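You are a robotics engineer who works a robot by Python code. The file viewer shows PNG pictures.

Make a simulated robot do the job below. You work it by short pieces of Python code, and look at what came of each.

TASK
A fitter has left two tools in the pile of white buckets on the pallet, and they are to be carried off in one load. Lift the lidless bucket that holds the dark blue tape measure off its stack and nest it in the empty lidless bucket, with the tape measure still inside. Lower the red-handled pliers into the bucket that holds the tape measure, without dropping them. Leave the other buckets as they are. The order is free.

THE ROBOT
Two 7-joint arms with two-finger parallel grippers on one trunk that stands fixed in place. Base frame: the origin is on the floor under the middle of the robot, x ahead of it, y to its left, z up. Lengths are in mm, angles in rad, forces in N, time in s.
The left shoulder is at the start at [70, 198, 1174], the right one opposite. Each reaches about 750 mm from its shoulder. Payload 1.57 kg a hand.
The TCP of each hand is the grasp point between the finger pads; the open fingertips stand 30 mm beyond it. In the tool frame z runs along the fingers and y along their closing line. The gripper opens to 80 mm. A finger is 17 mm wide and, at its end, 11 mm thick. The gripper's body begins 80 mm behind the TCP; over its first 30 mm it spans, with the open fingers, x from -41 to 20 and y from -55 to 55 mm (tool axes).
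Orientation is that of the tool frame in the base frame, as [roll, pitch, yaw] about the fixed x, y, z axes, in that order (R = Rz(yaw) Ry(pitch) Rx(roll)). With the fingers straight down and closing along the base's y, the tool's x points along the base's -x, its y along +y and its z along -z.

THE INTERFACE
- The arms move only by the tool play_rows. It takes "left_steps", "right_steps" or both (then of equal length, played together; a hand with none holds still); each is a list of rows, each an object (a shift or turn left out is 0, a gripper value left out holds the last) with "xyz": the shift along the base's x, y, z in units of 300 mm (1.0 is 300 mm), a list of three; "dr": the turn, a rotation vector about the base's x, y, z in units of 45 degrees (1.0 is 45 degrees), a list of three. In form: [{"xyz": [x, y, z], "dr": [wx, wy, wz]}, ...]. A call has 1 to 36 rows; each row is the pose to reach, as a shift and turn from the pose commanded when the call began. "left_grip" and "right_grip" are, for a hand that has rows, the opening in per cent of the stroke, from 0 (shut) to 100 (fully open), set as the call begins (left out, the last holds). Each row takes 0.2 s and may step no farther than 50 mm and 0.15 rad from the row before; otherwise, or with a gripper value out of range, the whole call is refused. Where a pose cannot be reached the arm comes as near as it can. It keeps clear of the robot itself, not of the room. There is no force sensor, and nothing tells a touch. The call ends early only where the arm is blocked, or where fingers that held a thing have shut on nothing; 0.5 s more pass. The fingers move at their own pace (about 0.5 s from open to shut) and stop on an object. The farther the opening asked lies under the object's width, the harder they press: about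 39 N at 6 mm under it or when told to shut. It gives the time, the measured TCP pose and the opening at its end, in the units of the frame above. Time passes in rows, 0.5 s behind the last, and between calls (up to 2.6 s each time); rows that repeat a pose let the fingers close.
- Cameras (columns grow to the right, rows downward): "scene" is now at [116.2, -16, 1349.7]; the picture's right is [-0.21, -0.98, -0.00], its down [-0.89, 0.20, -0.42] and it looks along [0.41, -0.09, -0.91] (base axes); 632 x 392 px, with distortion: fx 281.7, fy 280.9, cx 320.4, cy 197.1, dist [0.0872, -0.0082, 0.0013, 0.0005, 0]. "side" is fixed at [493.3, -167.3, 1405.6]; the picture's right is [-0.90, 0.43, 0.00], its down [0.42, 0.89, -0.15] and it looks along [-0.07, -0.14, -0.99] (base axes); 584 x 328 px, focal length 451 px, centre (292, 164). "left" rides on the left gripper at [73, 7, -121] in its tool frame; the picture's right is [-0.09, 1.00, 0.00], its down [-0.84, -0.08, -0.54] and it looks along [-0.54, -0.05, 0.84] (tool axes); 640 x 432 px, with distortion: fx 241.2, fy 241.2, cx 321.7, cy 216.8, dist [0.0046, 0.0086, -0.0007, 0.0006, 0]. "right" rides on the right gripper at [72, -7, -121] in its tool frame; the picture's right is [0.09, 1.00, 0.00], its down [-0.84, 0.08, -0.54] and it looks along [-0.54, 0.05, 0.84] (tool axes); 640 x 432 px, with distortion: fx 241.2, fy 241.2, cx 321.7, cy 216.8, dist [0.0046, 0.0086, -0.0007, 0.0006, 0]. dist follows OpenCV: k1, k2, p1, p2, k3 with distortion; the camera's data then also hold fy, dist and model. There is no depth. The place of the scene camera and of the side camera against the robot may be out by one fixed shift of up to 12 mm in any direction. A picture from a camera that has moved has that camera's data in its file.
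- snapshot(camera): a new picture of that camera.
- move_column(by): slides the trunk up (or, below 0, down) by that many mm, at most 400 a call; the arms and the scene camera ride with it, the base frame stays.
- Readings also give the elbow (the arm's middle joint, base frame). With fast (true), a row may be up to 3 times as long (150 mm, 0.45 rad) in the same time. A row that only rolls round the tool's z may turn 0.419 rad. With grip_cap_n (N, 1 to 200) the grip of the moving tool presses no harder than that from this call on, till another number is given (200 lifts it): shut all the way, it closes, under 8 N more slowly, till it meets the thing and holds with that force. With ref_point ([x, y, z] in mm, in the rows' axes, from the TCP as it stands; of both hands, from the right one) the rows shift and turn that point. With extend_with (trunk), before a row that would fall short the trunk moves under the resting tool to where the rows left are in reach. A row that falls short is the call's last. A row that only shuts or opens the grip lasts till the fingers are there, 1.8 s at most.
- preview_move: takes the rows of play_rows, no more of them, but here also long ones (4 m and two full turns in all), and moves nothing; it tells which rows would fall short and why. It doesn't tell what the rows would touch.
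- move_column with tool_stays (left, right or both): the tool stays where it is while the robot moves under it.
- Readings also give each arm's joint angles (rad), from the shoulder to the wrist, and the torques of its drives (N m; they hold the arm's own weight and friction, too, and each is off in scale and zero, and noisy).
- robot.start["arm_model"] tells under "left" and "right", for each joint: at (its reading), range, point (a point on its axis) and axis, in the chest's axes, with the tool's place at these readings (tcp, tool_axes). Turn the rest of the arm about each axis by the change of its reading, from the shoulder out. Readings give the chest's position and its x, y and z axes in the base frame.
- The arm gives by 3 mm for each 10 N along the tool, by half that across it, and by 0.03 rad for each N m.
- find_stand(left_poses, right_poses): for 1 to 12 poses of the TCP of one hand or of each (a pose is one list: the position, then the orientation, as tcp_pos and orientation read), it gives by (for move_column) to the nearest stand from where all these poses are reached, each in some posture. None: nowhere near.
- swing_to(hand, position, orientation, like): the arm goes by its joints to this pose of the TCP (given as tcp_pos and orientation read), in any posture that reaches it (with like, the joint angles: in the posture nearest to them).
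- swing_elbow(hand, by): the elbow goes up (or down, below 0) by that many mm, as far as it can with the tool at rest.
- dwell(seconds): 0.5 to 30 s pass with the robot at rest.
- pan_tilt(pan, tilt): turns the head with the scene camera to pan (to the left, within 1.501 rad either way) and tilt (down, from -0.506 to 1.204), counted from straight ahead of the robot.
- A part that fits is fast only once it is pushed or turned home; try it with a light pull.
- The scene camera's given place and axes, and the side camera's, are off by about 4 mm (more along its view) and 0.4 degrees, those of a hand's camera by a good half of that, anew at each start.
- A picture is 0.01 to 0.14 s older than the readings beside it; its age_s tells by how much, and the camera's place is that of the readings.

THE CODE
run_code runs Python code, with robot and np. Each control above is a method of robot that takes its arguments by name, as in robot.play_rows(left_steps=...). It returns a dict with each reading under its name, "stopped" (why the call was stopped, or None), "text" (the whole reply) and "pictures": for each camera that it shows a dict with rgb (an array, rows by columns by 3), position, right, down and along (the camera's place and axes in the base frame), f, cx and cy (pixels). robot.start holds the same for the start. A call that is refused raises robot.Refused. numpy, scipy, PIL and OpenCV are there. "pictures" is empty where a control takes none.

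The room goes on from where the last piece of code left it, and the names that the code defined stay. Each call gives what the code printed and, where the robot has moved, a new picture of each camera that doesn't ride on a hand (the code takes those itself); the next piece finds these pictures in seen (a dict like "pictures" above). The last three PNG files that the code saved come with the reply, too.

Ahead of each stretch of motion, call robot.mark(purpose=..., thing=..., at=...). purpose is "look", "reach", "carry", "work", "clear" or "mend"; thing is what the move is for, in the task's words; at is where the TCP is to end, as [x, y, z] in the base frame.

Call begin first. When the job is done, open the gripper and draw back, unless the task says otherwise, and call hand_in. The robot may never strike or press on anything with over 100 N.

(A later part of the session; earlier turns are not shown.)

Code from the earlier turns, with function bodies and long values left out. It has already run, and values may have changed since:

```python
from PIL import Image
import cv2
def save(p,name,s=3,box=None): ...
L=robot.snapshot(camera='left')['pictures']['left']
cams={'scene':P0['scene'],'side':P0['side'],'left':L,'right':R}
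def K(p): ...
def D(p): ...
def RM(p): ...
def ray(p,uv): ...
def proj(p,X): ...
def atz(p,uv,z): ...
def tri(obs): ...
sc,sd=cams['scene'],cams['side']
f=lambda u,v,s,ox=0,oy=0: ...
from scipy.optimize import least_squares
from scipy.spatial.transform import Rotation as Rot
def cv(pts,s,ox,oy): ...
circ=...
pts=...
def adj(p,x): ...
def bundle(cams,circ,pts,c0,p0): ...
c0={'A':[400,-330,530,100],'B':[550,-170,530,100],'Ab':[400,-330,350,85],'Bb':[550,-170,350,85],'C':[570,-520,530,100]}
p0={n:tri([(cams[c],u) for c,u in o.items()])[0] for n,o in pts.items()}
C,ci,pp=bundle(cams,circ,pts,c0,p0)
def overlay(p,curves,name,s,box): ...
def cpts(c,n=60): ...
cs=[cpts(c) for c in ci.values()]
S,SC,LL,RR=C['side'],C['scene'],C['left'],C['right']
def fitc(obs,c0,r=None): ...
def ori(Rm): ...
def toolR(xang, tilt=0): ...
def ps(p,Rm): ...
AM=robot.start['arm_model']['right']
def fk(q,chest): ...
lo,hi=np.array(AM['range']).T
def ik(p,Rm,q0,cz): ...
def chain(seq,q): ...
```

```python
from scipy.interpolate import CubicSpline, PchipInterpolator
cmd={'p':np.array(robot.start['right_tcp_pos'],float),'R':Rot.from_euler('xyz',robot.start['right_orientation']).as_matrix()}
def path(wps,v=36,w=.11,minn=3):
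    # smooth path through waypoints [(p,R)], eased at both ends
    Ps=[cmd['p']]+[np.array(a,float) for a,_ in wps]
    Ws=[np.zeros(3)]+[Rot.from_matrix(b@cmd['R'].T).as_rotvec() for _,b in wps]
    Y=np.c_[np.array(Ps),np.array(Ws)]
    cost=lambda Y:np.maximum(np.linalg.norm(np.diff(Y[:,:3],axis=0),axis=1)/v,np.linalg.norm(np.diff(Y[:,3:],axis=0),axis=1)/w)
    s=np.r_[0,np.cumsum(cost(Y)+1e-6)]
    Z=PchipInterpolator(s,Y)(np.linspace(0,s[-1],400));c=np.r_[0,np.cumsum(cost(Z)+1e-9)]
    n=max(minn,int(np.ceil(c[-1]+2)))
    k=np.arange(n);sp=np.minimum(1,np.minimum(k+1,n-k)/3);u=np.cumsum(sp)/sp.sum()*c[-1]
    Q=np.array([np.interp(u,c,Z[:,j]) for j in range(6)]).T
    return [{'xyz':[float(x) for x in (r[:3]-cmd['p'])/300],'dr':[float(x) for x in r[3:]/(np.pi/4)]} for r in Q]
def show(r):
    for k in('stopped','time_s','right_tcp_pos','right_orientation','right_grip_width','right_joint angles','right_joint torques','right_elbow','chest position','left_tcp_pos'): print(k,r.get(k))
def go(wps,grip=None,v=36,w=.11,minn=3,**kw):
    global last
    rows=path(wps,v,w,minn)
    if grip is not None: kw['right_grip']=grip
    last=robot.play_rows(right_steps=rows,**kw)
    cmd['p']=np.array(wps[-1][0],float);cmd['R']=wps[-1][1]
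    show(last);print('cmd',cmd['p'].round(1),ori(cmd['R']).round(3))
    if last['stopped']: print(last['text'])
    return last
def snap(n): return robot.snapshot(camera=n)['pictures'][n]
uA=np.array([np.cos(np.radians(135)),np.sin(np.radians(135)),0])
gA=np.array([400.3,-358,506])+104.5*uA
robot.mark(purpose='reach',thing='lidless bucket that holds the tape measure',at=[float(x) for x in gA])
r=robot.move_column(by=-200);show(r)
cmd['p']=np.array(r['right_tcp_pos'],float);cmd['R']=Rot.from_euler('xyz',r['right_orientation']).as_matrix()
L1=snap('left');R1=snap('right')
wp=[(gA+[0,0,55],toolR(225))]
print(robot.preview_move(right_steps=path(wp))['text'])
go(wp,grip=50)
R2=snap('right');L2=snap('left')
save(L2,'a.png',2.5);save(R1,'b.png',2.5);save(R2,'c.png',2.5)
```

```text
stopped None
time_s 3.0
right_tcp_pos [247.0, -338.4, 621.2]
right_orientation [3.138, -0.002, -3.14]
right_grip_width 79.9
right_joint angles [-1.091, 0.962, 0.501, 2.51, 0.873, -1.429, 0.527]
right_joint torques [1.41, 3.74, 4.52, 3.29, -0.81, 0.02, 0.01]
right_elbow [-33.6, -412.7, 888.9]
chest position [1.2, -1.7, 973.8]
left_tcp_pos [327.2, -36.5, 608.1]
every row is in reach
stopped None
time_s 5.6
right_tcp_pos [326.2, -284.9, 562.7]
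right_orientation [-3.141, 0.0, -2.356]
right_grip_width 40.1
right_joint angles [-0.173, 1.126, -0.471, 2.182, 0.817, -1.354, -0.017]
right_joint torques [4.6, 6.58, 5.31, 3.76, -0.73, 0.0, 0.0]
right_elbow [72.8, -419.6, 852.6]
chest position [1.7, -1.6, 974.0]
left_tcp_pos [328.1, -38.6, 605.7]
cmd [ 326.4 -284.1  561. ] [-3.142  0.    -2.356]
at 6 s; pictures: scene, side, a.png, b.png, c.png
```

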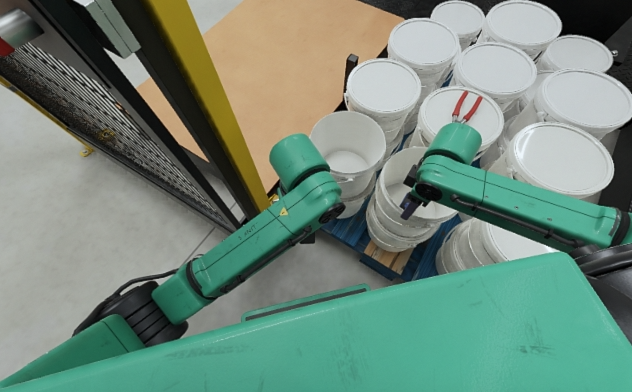

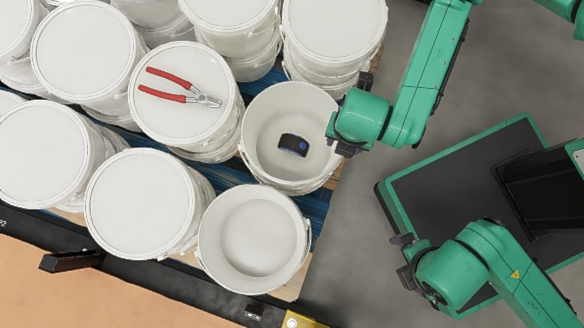

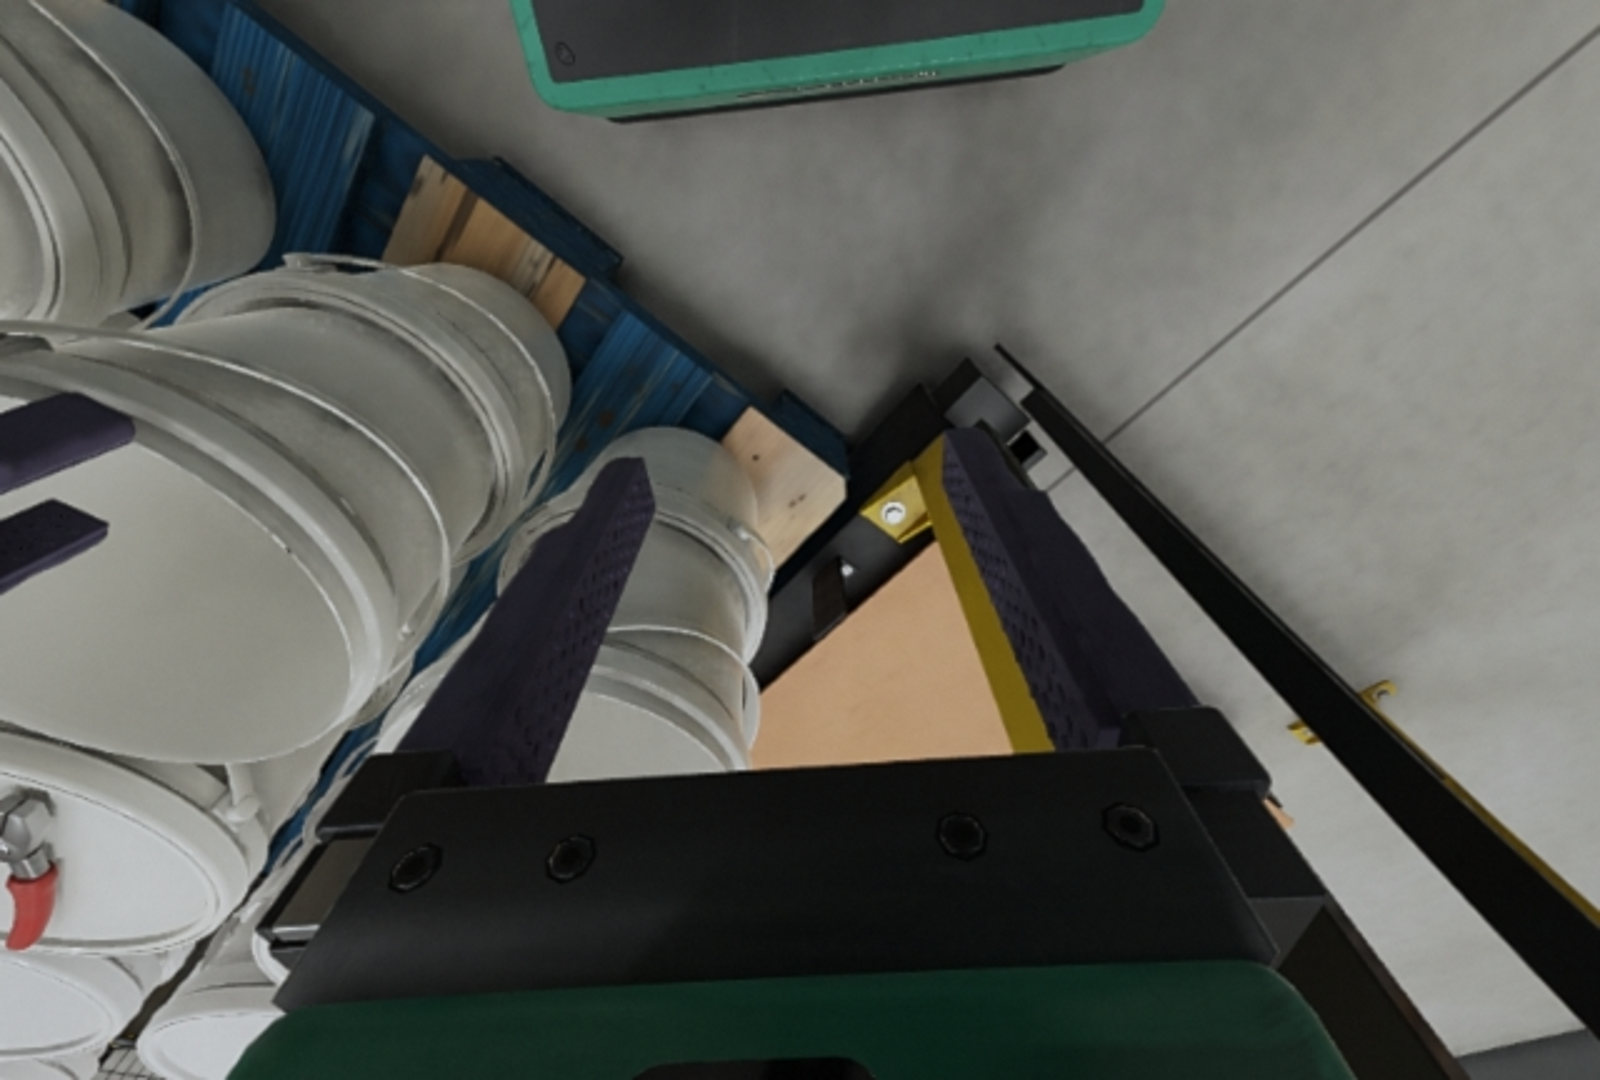

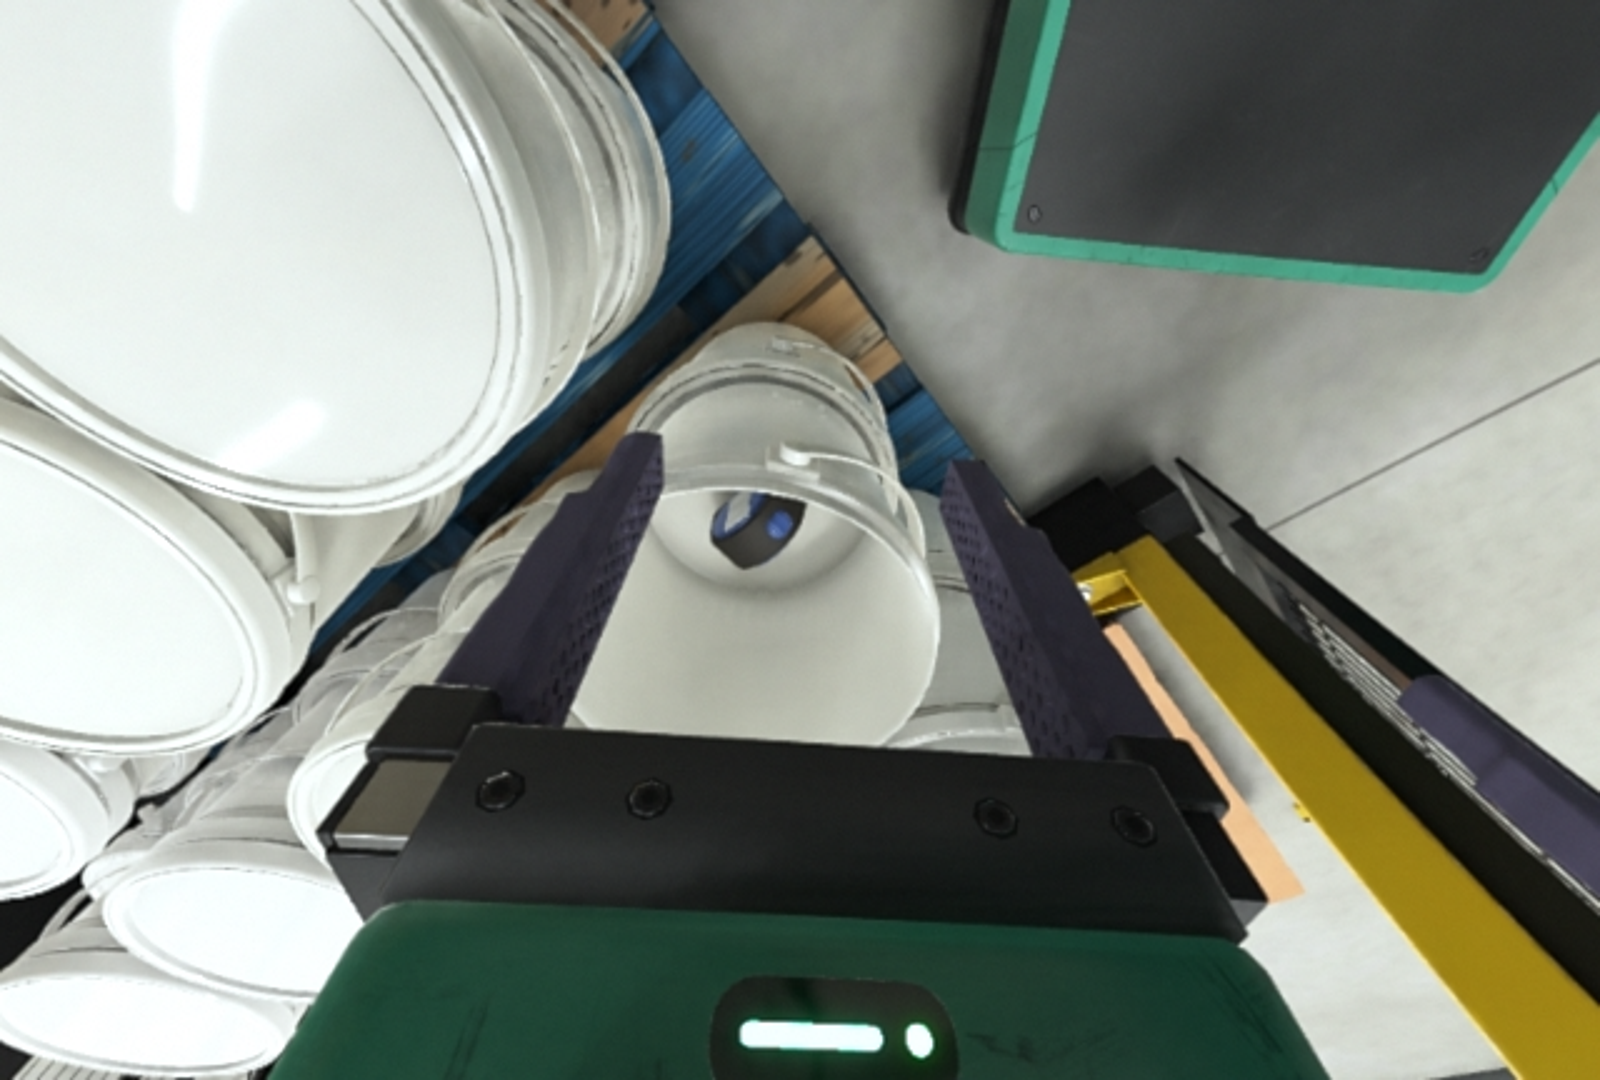

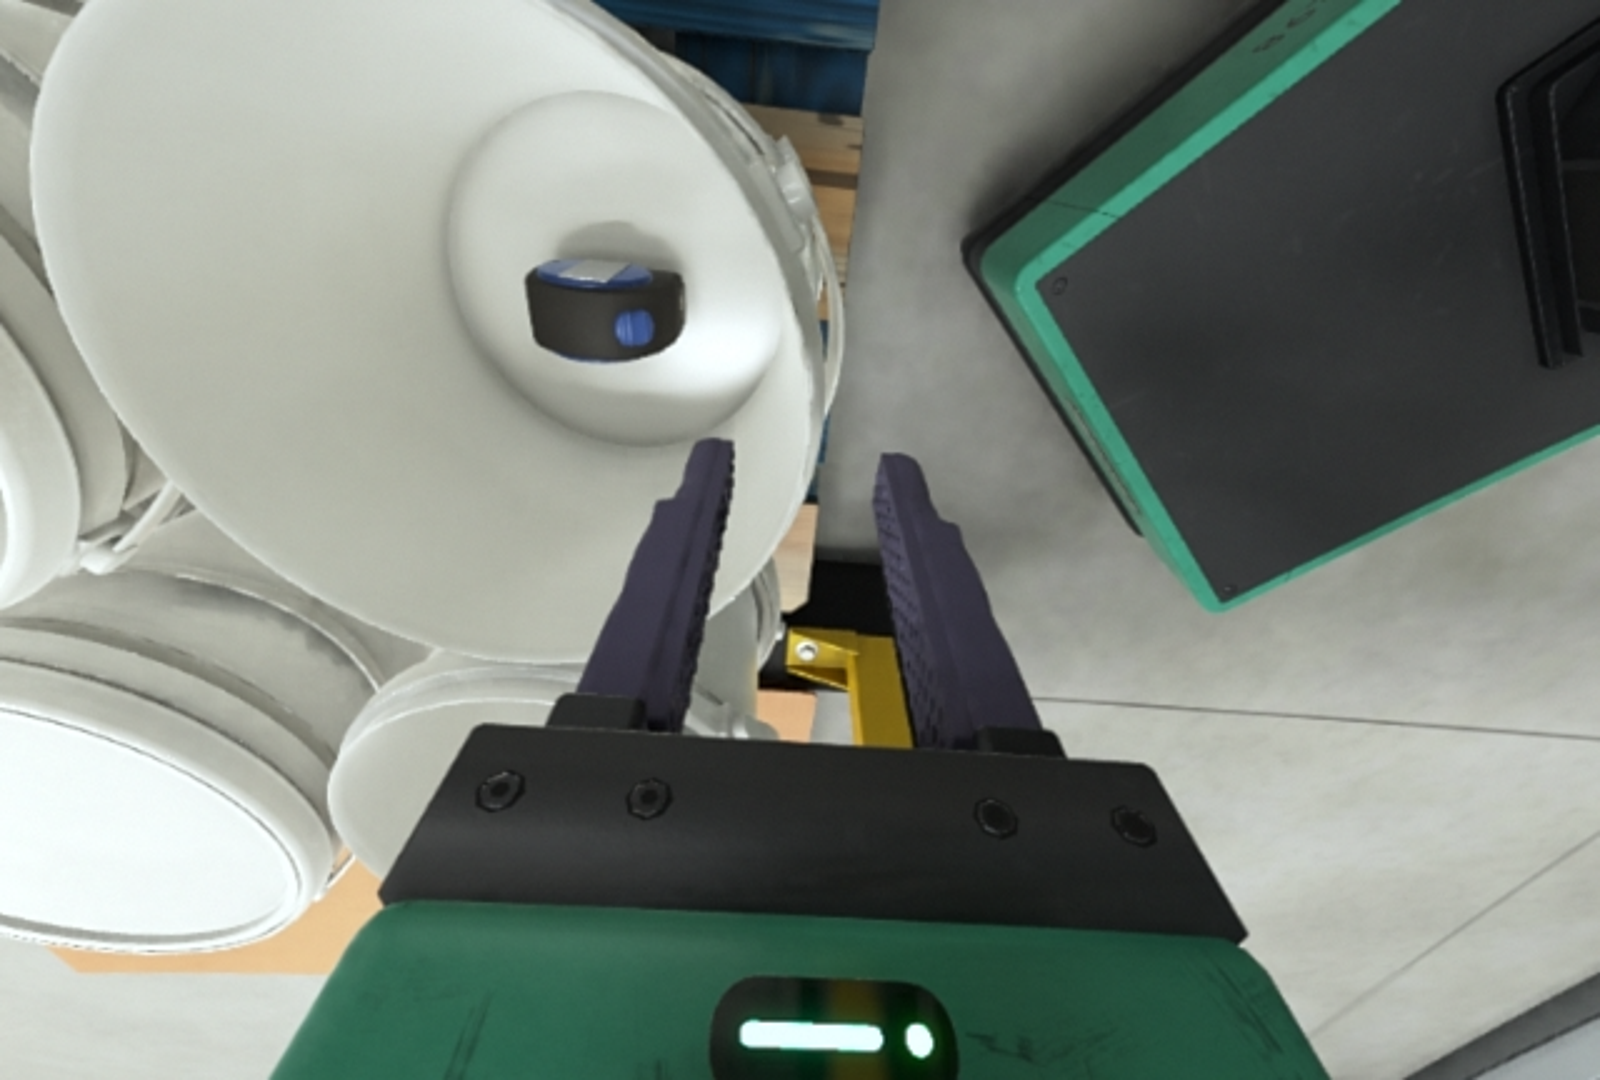

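```python
cams.update({'left2':L2,'right1':R1,'right2':R2,'scene2':seen['scene']})
base=lambda n:n.rstrip('0123456789')
def adj2(p,x):
    q=dict(p);M=RM(p).T;Rr=Rot.from_rotvec(M@x[3:6]).as_matrix()
    q['position']=p['position']+M@x[:3]
    for k in('right','down','along'): q[k]=Rr@p[k]
    return q
def rays(p,uv):
    x=cv2.undistortPoints(np.array(uv,float)[:,None,:],K(p),D(p))[:,0]
    return np.c_[x,np.ones(len(x))]@RM(p)
def cres(p,uv,c):
    d=rays(p,uv);X=p['position']+d*((c[2]-p['position'][2])/d[:,2])[:,None]
    a=np.arctan2(X[:,1]-c[1],X[:,0]-c[0])
    g=lambda t:proj(p,np.c_[c[0]+c[3]*np.cos(t),c[1]+c[3]*np.sin(t),np.full(len(t),c[2])])
    q0,q1=g(a),g(a+.01);t=q1-q0;t/=np.linalg.norm(t,axis=1)[:,None];e=np.array(uv)-q0
    return t[:,0]*e[:,1]-t[:,1]*e[:,0]
bn=['scene','side','left','right']
def bundle2(c0,p0,known=[]):
    kn=list(circ);pn=list(pts);cn=list(cams)
    def un(x):
        cal={n:x[6*i:6*i+6] for i,n in enumerate(bn)};o=24
        C={n:adj2(cams[n],cal[base(n)]+x[o+6*i:o+6*i+6]) for i,n in enumerate(cn)};o+=6*len(cn)
        ci={n:x[o+4*i:o+4*i+4] for i,n in enumerate(kn)};o+=4*len(kn)
        pp={n:x[o+3*i:o+3*i+3] for i,n in enumerate(pn)}
        return C,ci,pp,cal
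    def res(x):
        C,ci,pp,cal=un(x);r=[]
        for n in kn:
            for cam,uv in circ[n].items(): r+=list(cres(C[cam],uv,ci[n])/(1.5 if n.endswith('b') else .6))
        for n in pn:
            for cam,u in pts[n].items(): r+=list((proj(C[cam],pp[n])[0]-u)/.7)
        for cam,u,X,s in known: r+=list((proj(C[cam],X)[0]-u)/s)
        for n in bn:
            s=(7,.006) if n in('scene','side') else (2.3,.004)
            r+=list(cal[n][:3]/s[0])+list(cal[n][3:]/s[1])
        r+=list((x[24:24+6*len(cn)].reshape(-1,6)/np.array([.7,.7,.7,.0015,.0015,.0015])).ravel())
        return np.array(r)
    x0=np.concatenate([np.zeros(24+6*len(cn))]+[c0[n] for n in kn]+[p0[n] for n in pn]).astype(float)
    s=least_squares(res,x0,x_scale='jac',loss='soft_l1',max_nfev=40)
    C,ci,pp,cal=un(s.x);print('rms',np.sqrt(np.mean(s.fun**2)))
    for n in cal: print(n,cal[n][:3].round(1),np.degrees(cal[n][3:]).round(2))
    for n in ci: print(n,ci[n].round(1))
    for n in pp: print(n,pp[n].round(1))
    return C,ci,pp,cal
circ['A']['right2']=cv([(62,10),(30,160),(55,300),(125,425),(230,545),(350,622),(470,657),(570,663),(745,590),(800,500)],2.5,0,0)
circ['A']['right1']=cv([(940,630),(925,698),(895,735),(580,722),(930,575),(700,486),(790,492),(860,517)],2.5,0,0)
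circ['A']['left2']=cv([(60,738),(150,756),(240,763),(320,741),(200,445),(290,535),(350,625)],2.5,0,0)
circ['Ab']['right2']=cv([(447,240),(480,140),(590,91),(480,350),(560,425),(650,445),(750,390)],2.5,0,0)
circ['B']['right2']=cv([(328,795),(345,845),(370,878),(350,742),(430,703),(520,698)],2.5,0,0)
circ['B']['left2']=cv([(600,688),(670,715),(720,760)],2.5,0,0)
pts['button'].update({'right2':f(634,327,2.5),'right1':f(779,524,2.5)})
pts['bolt'].update({'right2':f(806,651,2.5),'left2':f(893,514,2.5)})
pts['basescrew'].update({'right2':f(1059,286,2.5),'left2':f(565,53,2.5),'right1':f(1034,214,2.5)})
pts['earA1'].update({'right1':f(792,455,2.5),'right2':f(795,185,2.5)})
pts['h1s'].update({'left2':f(31,875,2.5)})
C,ci,pp,cal=bundle2(ci,pp)
def fingers(r,w=None):
    p=np.array(r['right_tcp_pos']);Rm=Rot.from_euler('xyz',r['right_orientation']).as_matrix();w=r['right_grip_width'] if w is None else w
    return np.array([p+Rm@[x,s*w/2,z] for s in(-1,1) for x in(-8.5,8.5) for z in(30,20,10,0)])
cs=[cpts(c) for c in ci.values()]+[fingers(last)]
overlay(C['left2'],cs,'a.png',5,(0,90,320,400));overlay(C['right2'],cs,'b.png',4,(0,0,420,340));save(R1,'c.png',10,(240,120,400,260))
```

```text
rms 1.2569992139148876
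scene [12.3 -6.9  7.1] [ 0.07 -0.07  0.16]
side [ 2.8 -6.3  7.7] [-0.07 -0.03 -0.14]
left [ 2.1 -0.1  2.1] [0.19 0.32 0.08]
right [-0.   0.7 -4.3] [0.15 0.27 0.14]
A [ 399.7 -356.   510.   105.7]
B [ 563.  -197.   512.   105.8]
Ab [ 398.4 -356.8  333.8   89.2]
Bb [ 562.4 -197.9  340.6   89.1]
C [ 570.1 -523.5  515.1  110.3]
button [ 382.9 -340.4  395.4]
pivot [ 536.7 -492.3  528.6]
h1s [ 569.6 -504.9  522.8]
h2s [ 549.  -524.6  524. ]
tip [ 508.7 -467.1  518.4]
earA1 [ 285.2 -338.   495.8]
bolt [590.4  39.8 157.6]
basescrew [ 191.7 -170.1  242.7]
at 6 s; pictures: a.png, b.png, c.png
```

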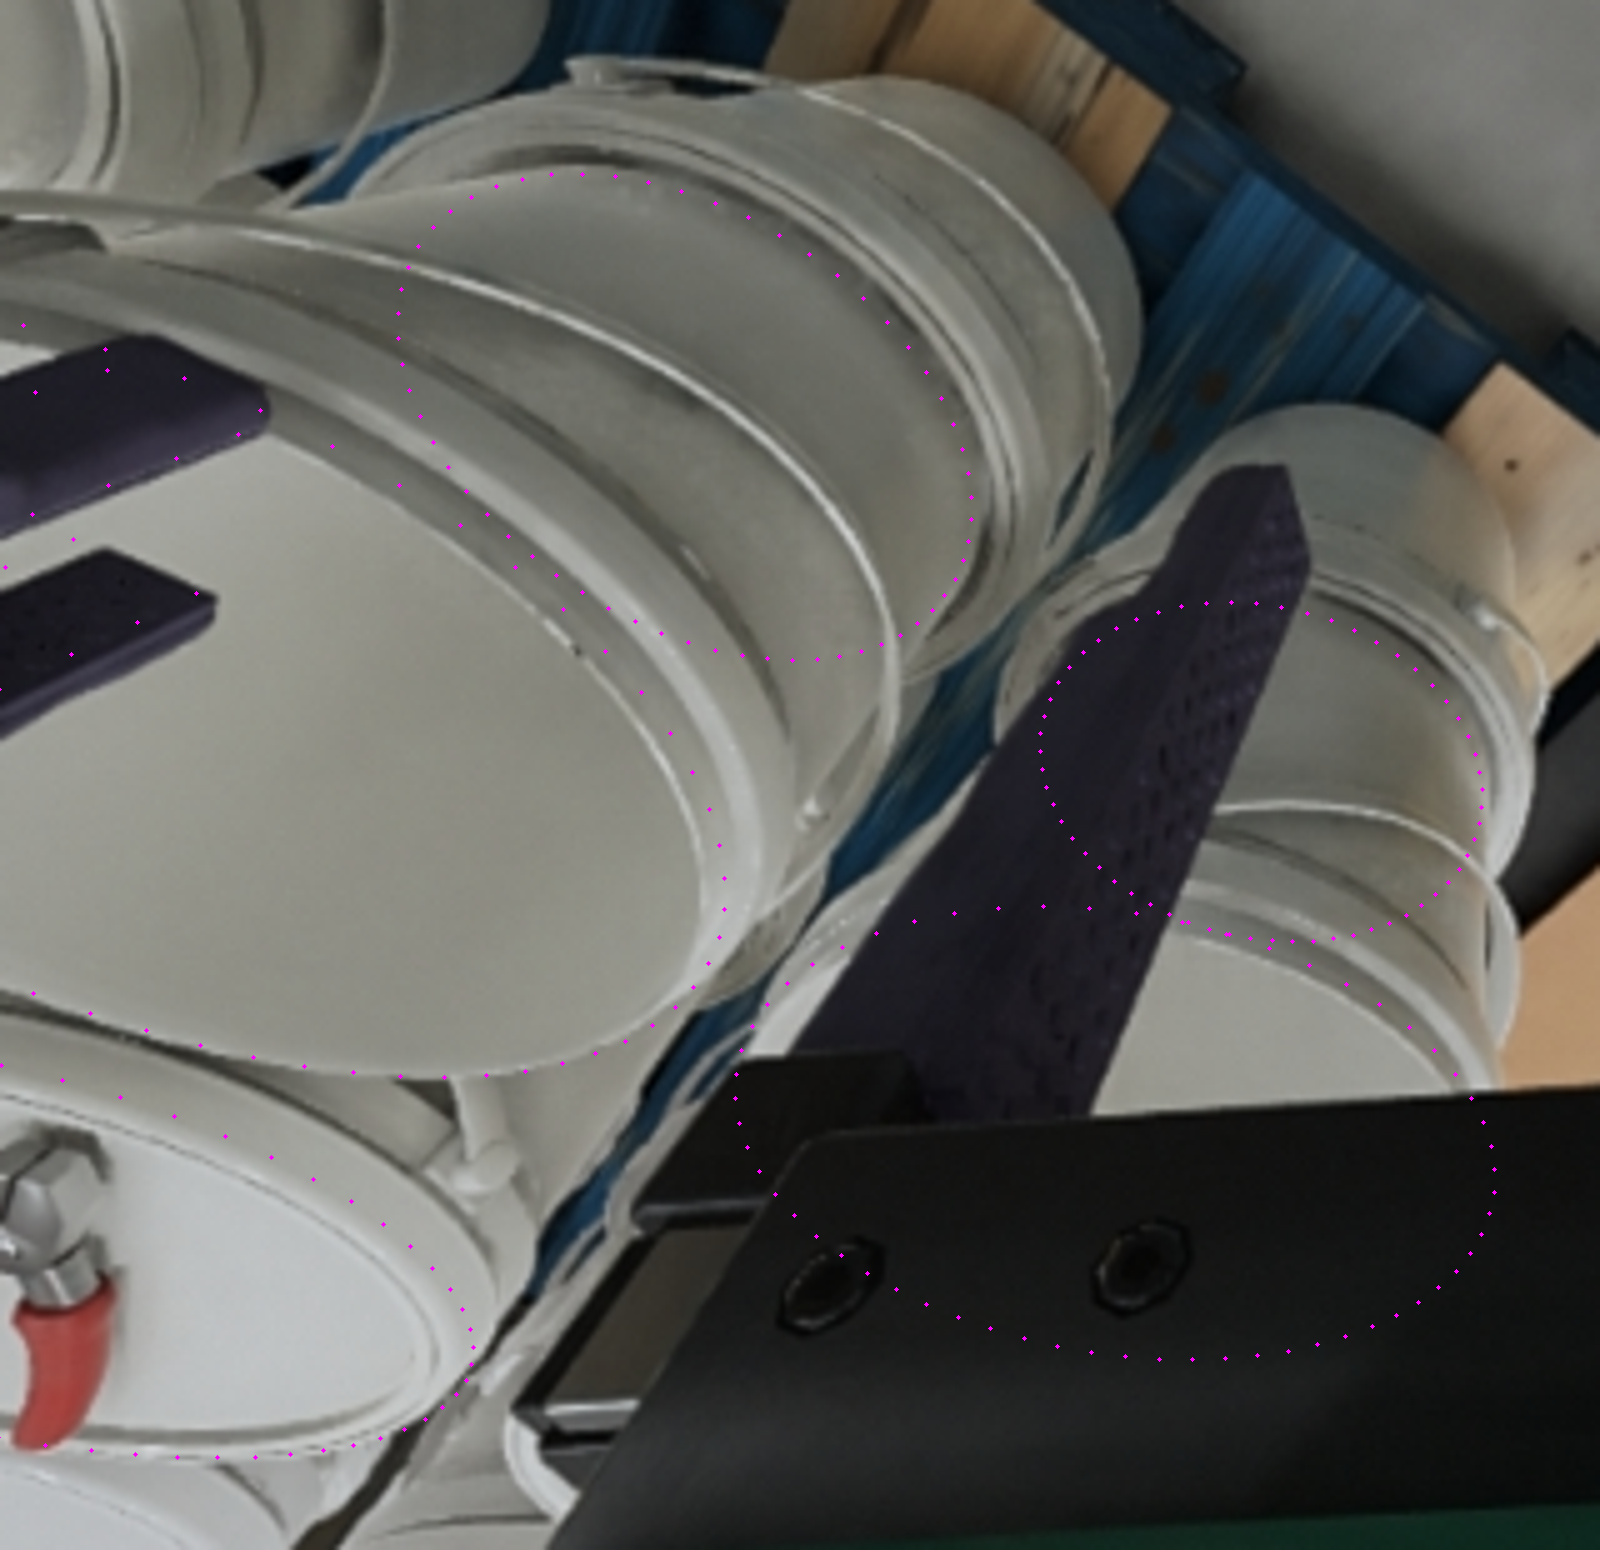

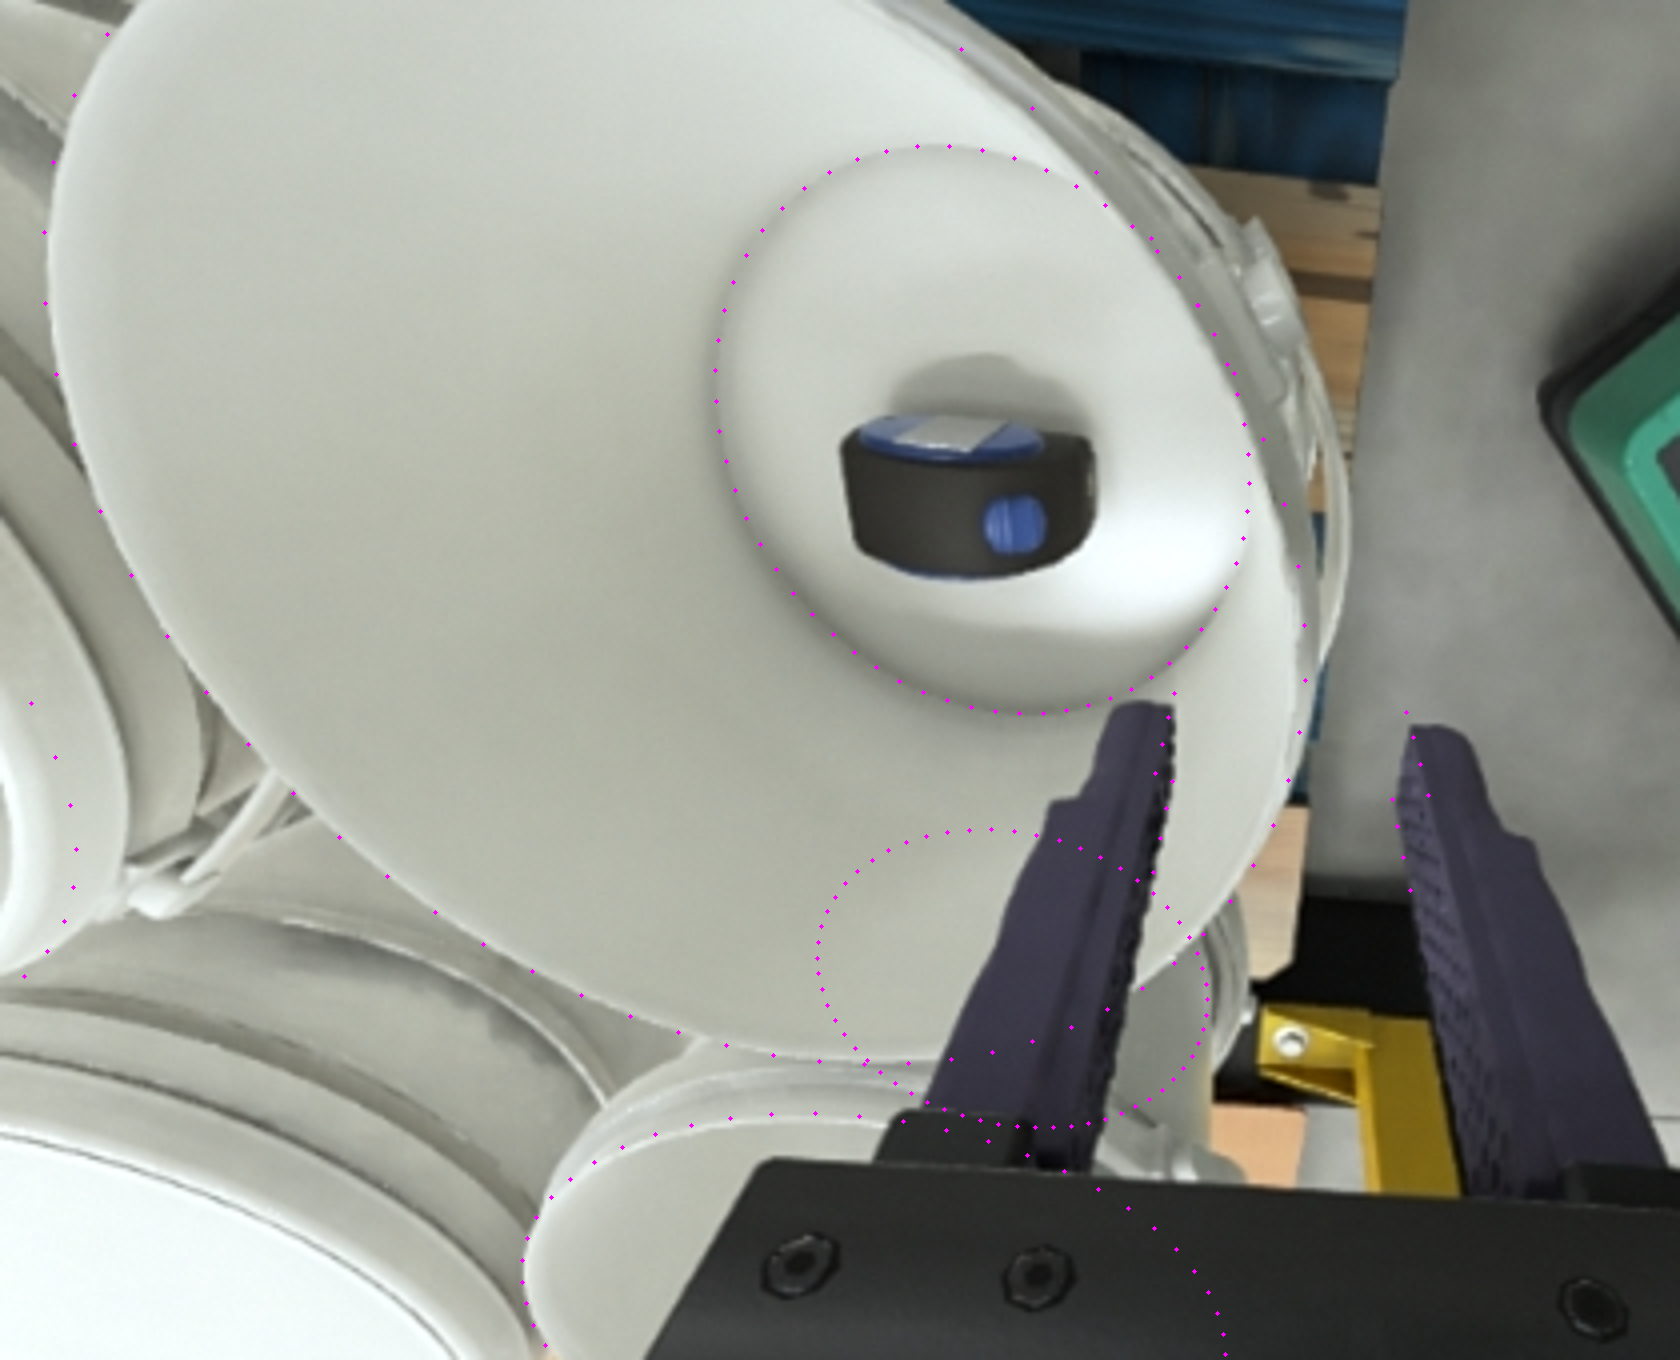

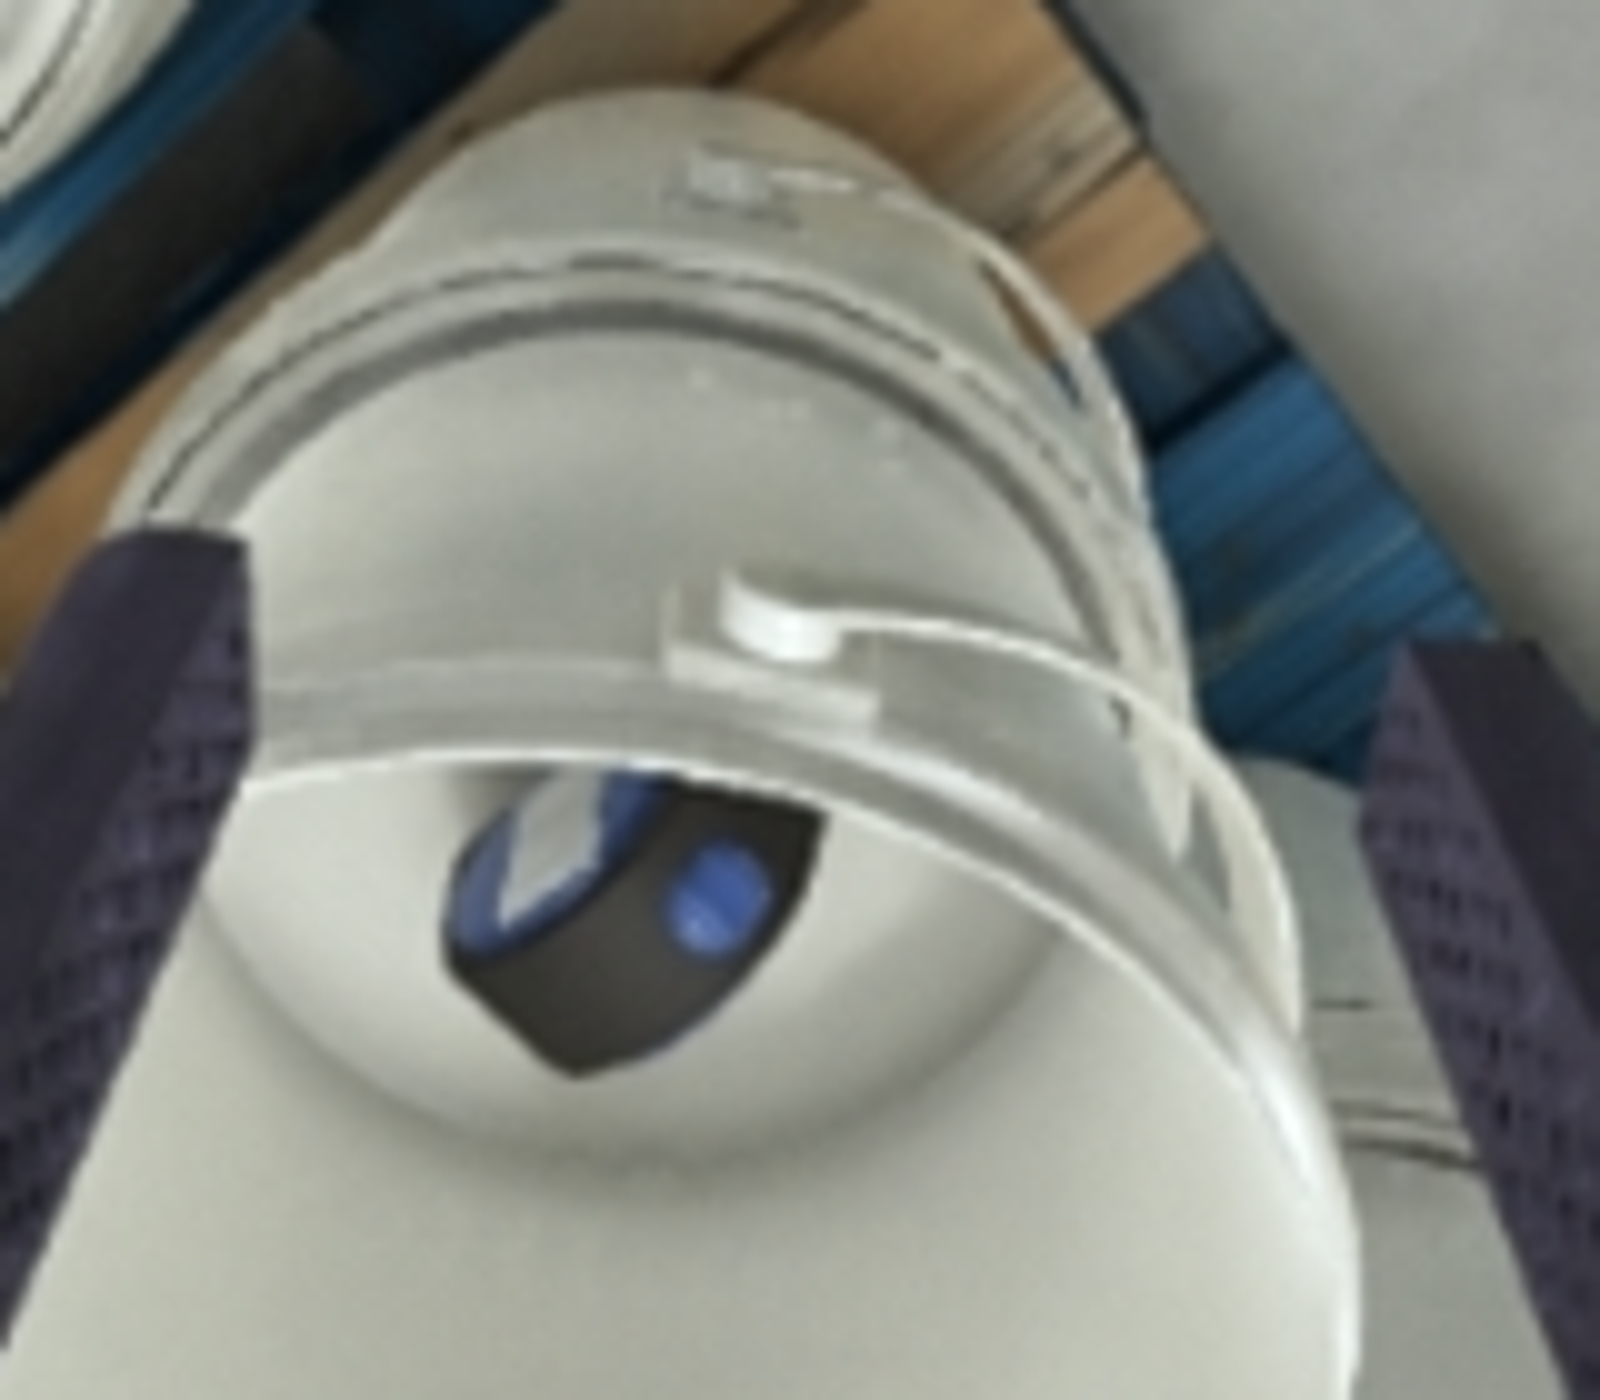

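```python
circ['A']['left']=cv([(203,380),(225,480),(300,605),(400,685),(520,742),(640,764),(750,740),(215,320),(260,255),(560,241),(680,320),(770,412),(830,540)],5,40,70)
circ['A']['right']=cv([(680,679),(560,652),(480,590),(800,655),(890,575),(936,430),(850,268),(760,224),(660,212),(560,231)],5,170,100)
circ['A']['right1']=cv([(940,630),(925,698),(895,735),(580,722)],2.5,0,0)+cv([(300,775),(500,750),(700,777),(900,845),(1100,950),(1250,1090),(1340,1260)],10,240,120)
circ['A']['left2']=cv([(30,995),(150,1035),(300,1067),(440,1077),(560,1064),(660,1016),(300,457),(450,543),(560,632),(650,750),(695,850)],5,0,90)
circ['A']['right2']=cv([(115,15),(70,120),(48,250),(60,390),(120,550),(220,705),(340,835),(480,940),(640,1018),(800,1056),(900,1058),(1200,938),(1275,820),(1300,690),(1265,475),(1190,305),(1080,160),(950,52)],4,0,0)
circ['B']['left2']=cv([(1200,937),(1300,975),(1390,1030),(1445,1085)],5,0,90)
circ['B']['right2']=cv([(524,1270),(545,1350),(560,1195),(640,1146),(760,1120),(870,1122)],4,0,0)
F=fingers(last)
known=[('right2',f(1174,703,4),F[4],1.5),('right2',f(1410,724,4),F[12],1.5),('right2',f(1396,803,4),F[8],1.5),('left2',f(104,548,5,0,90),F[4],2),('left2',f(217,597,5,0,90),F[0],2)]
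C,ci,pp,cal=bundle2(ci,pp,known)
for cam,u,X,s in known: print(cam,(proj(C[cam],X)[0]-u).round(1))
for n in 'AB':
    for cam,uv in circ[n].items(): print(n,cam,cres(C[cam],uv,ci[n]).round(1))
def oncyl(p,uv,c,r):
    o,d=ray(p,uv);a=d[:2]@d[:2];b=2*d[:2]@(o[:2]-c[:2]);cc=(o[:2]-c[:2])@(o[:2]-c[:2])-r*r
    X=o+d*(-b-np.sqrt(b*b-4*a*cc))/2/a;return X.round(1),np.degrees(np.arctan2(X[1]-c[1],X[0]-c[0])).round()
for uv,r in [((480,480),109),((520,412),109),((560,322),113),((260,240),115),((850,530),112)]: print(oncyl(C['left2'],f(*uv,5,0,90),ci['A'],r))
```

```text
rms 0.9487554661800105
scene [15.  -7.   8.3] [ 0.11 -0.02  0.19]
side [  6.  -10.9   9.9] [-0.15 -0.18 -0.13]
left [ 3.5 -1.6  0.7] [-0.04 -0.05  0.08]
right [-0.5 -0.6 -7.5] [-0.01  0.13  0.04]
A [ 398.2 -358.3  514.2  104.4]
B [ 560.  -199.4  517.2  105.2]
Ab [ 397.3 -358.9  338.8   88.7]
Bb [ 560.1 -200.6  346.3   88.5]
C [ 566.9 -523.8  520.6  109.9]
button [ 381.9 -342.7  398.3]
pivot [ 533.9 -493.   533.4]
h1s [ 566.6 -505.7  527.5]
h2s [ 546.  -524.9  529.3]
tip [ 506.3 -468.   522.8]
earA1 [ 284.2 -340.3  496.5]
bolt [588.6  35.8 163.5]
basescrew [ 191.  -171.9  242.1]
right2 [ 1.7 -0.3]
right2 [-0.4 -0.8]
right2 [-0.6  0.5]
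left2 [-1.1 -0.6]
left2 [0.3 0.1]
A side [ 0.1  0.  -0.4 -0.4 -0.4 -0.1 -0.3  0.4  0.   0.4]
A left [-0.2 -0.3  1.   0.4  0.2  0.5  0.6 -0.4 -0.1  0.9 -0.5 -0.4 -0.5]
A right [ 0.3  0.3 -0.5  0.5 -0.7  0.7  1.6  0.5 -0.3 -0.2]
A scene [0.6 0.  1.5 2.5 2.2 0.6 0.  0.1 0.6 0.7]
A right2 [ 2.3 -0.3 -0.4  0.4 -0.  -0.5 -0.1 -0.1 -0.1 -0.5 -1.2  0.5  0.7 -0.1
 -1.4  0.   0.7 -0.6]
A right1 [ 1.2  0.1 -0.2 -0.   0.2  0.5 -0.5 -1.5 -0.9 -0.3  0.3]
A left2 [-0.1 -0.1 -0.3 -0.4  0.1  0.6 -0.5  0.4  0.5 -1.  -1.3]
B side [-0.   0.6  0.7  0.4 -0.2 -0.6  0.2  0.4  0.3  0.5 -0.4 -0.4 -0.3  0. ]
B left [ 0.2 -0.1 -1.5 -0.9  3.6 -1.7]
B right [ 1.7 -0.2 -0.2  0.2  0.  -0.5  2.1  1.1]
B scene [ 0.2 -0.1  0.2  0.1  0.7  0.7]
B right2 [-0.3  0.6 -0.4 -0.4 -0.2 -0.1]
B left2 [ 0.3 -0.  -0.1 -0.3]
(array([ 340. , -266.1,  501.4]), np.float64(122.0))
(array([ 333.5, -270.5,  480.3]), np.float64(126.0))
(array([ 322.1, -274.8,  454.1]), np.float64(132.0))
(array([ 296.3, -305. ,  474.5]), np.float64(152.0))
(array([ 387.7, -246.8,  436. ]), np.float64(95.0))
at 6 s; pictures: none, as the robot has not moved
```

```python
gA=np.array([398.5,-357.5,513])+105*uA
robot.mark(purpose='reach',thing='lidless bucket that holds the tape measure',at=[float(x) for x in gA])
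go([(gA,toolR(225))],v=24)
R3=snap('right')
last=robot.play_rows(right_steps=[{}],right_grip=0);show(last)
rg=last
R4=snap('right');L4=snap('left')
cc=lambda p,n:adj2(p,cal[n])
cs=[cpts(c) for c in ci.values()]
overlay(cc(L4,'left'),cs,'a.png',4,(0,90,320,400));overlay(cc(R3,'right'),cs,'b.png',3,(0,0,420,340));overlay(cc(R4,'right'),cs,'c.png',3,(0,0,420,340))
```

```text
stopped None
time_s 6.9
right_tcp_pos [322.8, -281.9, 514.3]
right_orientation [3.14, 0.002, -2.356]
right_grip_width 40.1
right_joint angles [-0.145, 1.014, -0.578, 2.03, 0.71, -1.276, -0.061]
right_joint torques [4.58, 6.15, 4.98, 4.18, -0.79, 0.01, 0.01]
right_elbow [73.3, -404.8, 827.7]
chest position [1.7, -1.6, 973.9]
left_tcp_pos [328.1, -38.7, 605.7]
cmd [ 324.3 -283.3  513. ] [-3.142  0.    -2.356]
stopped None
time_s 7.7
right_tcp_pos [322.7, -282.1, 514.6]
right_orientation [-3.139, 0.003, -2.355]
right_grip_width 8.4
right_joint angles [-0.15, 1.018, -0.576, 2.033, 0.705, -1.274, -0.059]
right_joint torques [4.27, 6.06, 4.43, 3.96, -0.53, -0.21, 0.13]
right_elbow [71.5, -401.5, 829.3]
chest position [1.7, -1.5, 974.0]
left_tcp_pos [328.2, -38.6, 605.7]
at 8 s; pictures: scene, side, a.png, b.png, c.png
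```

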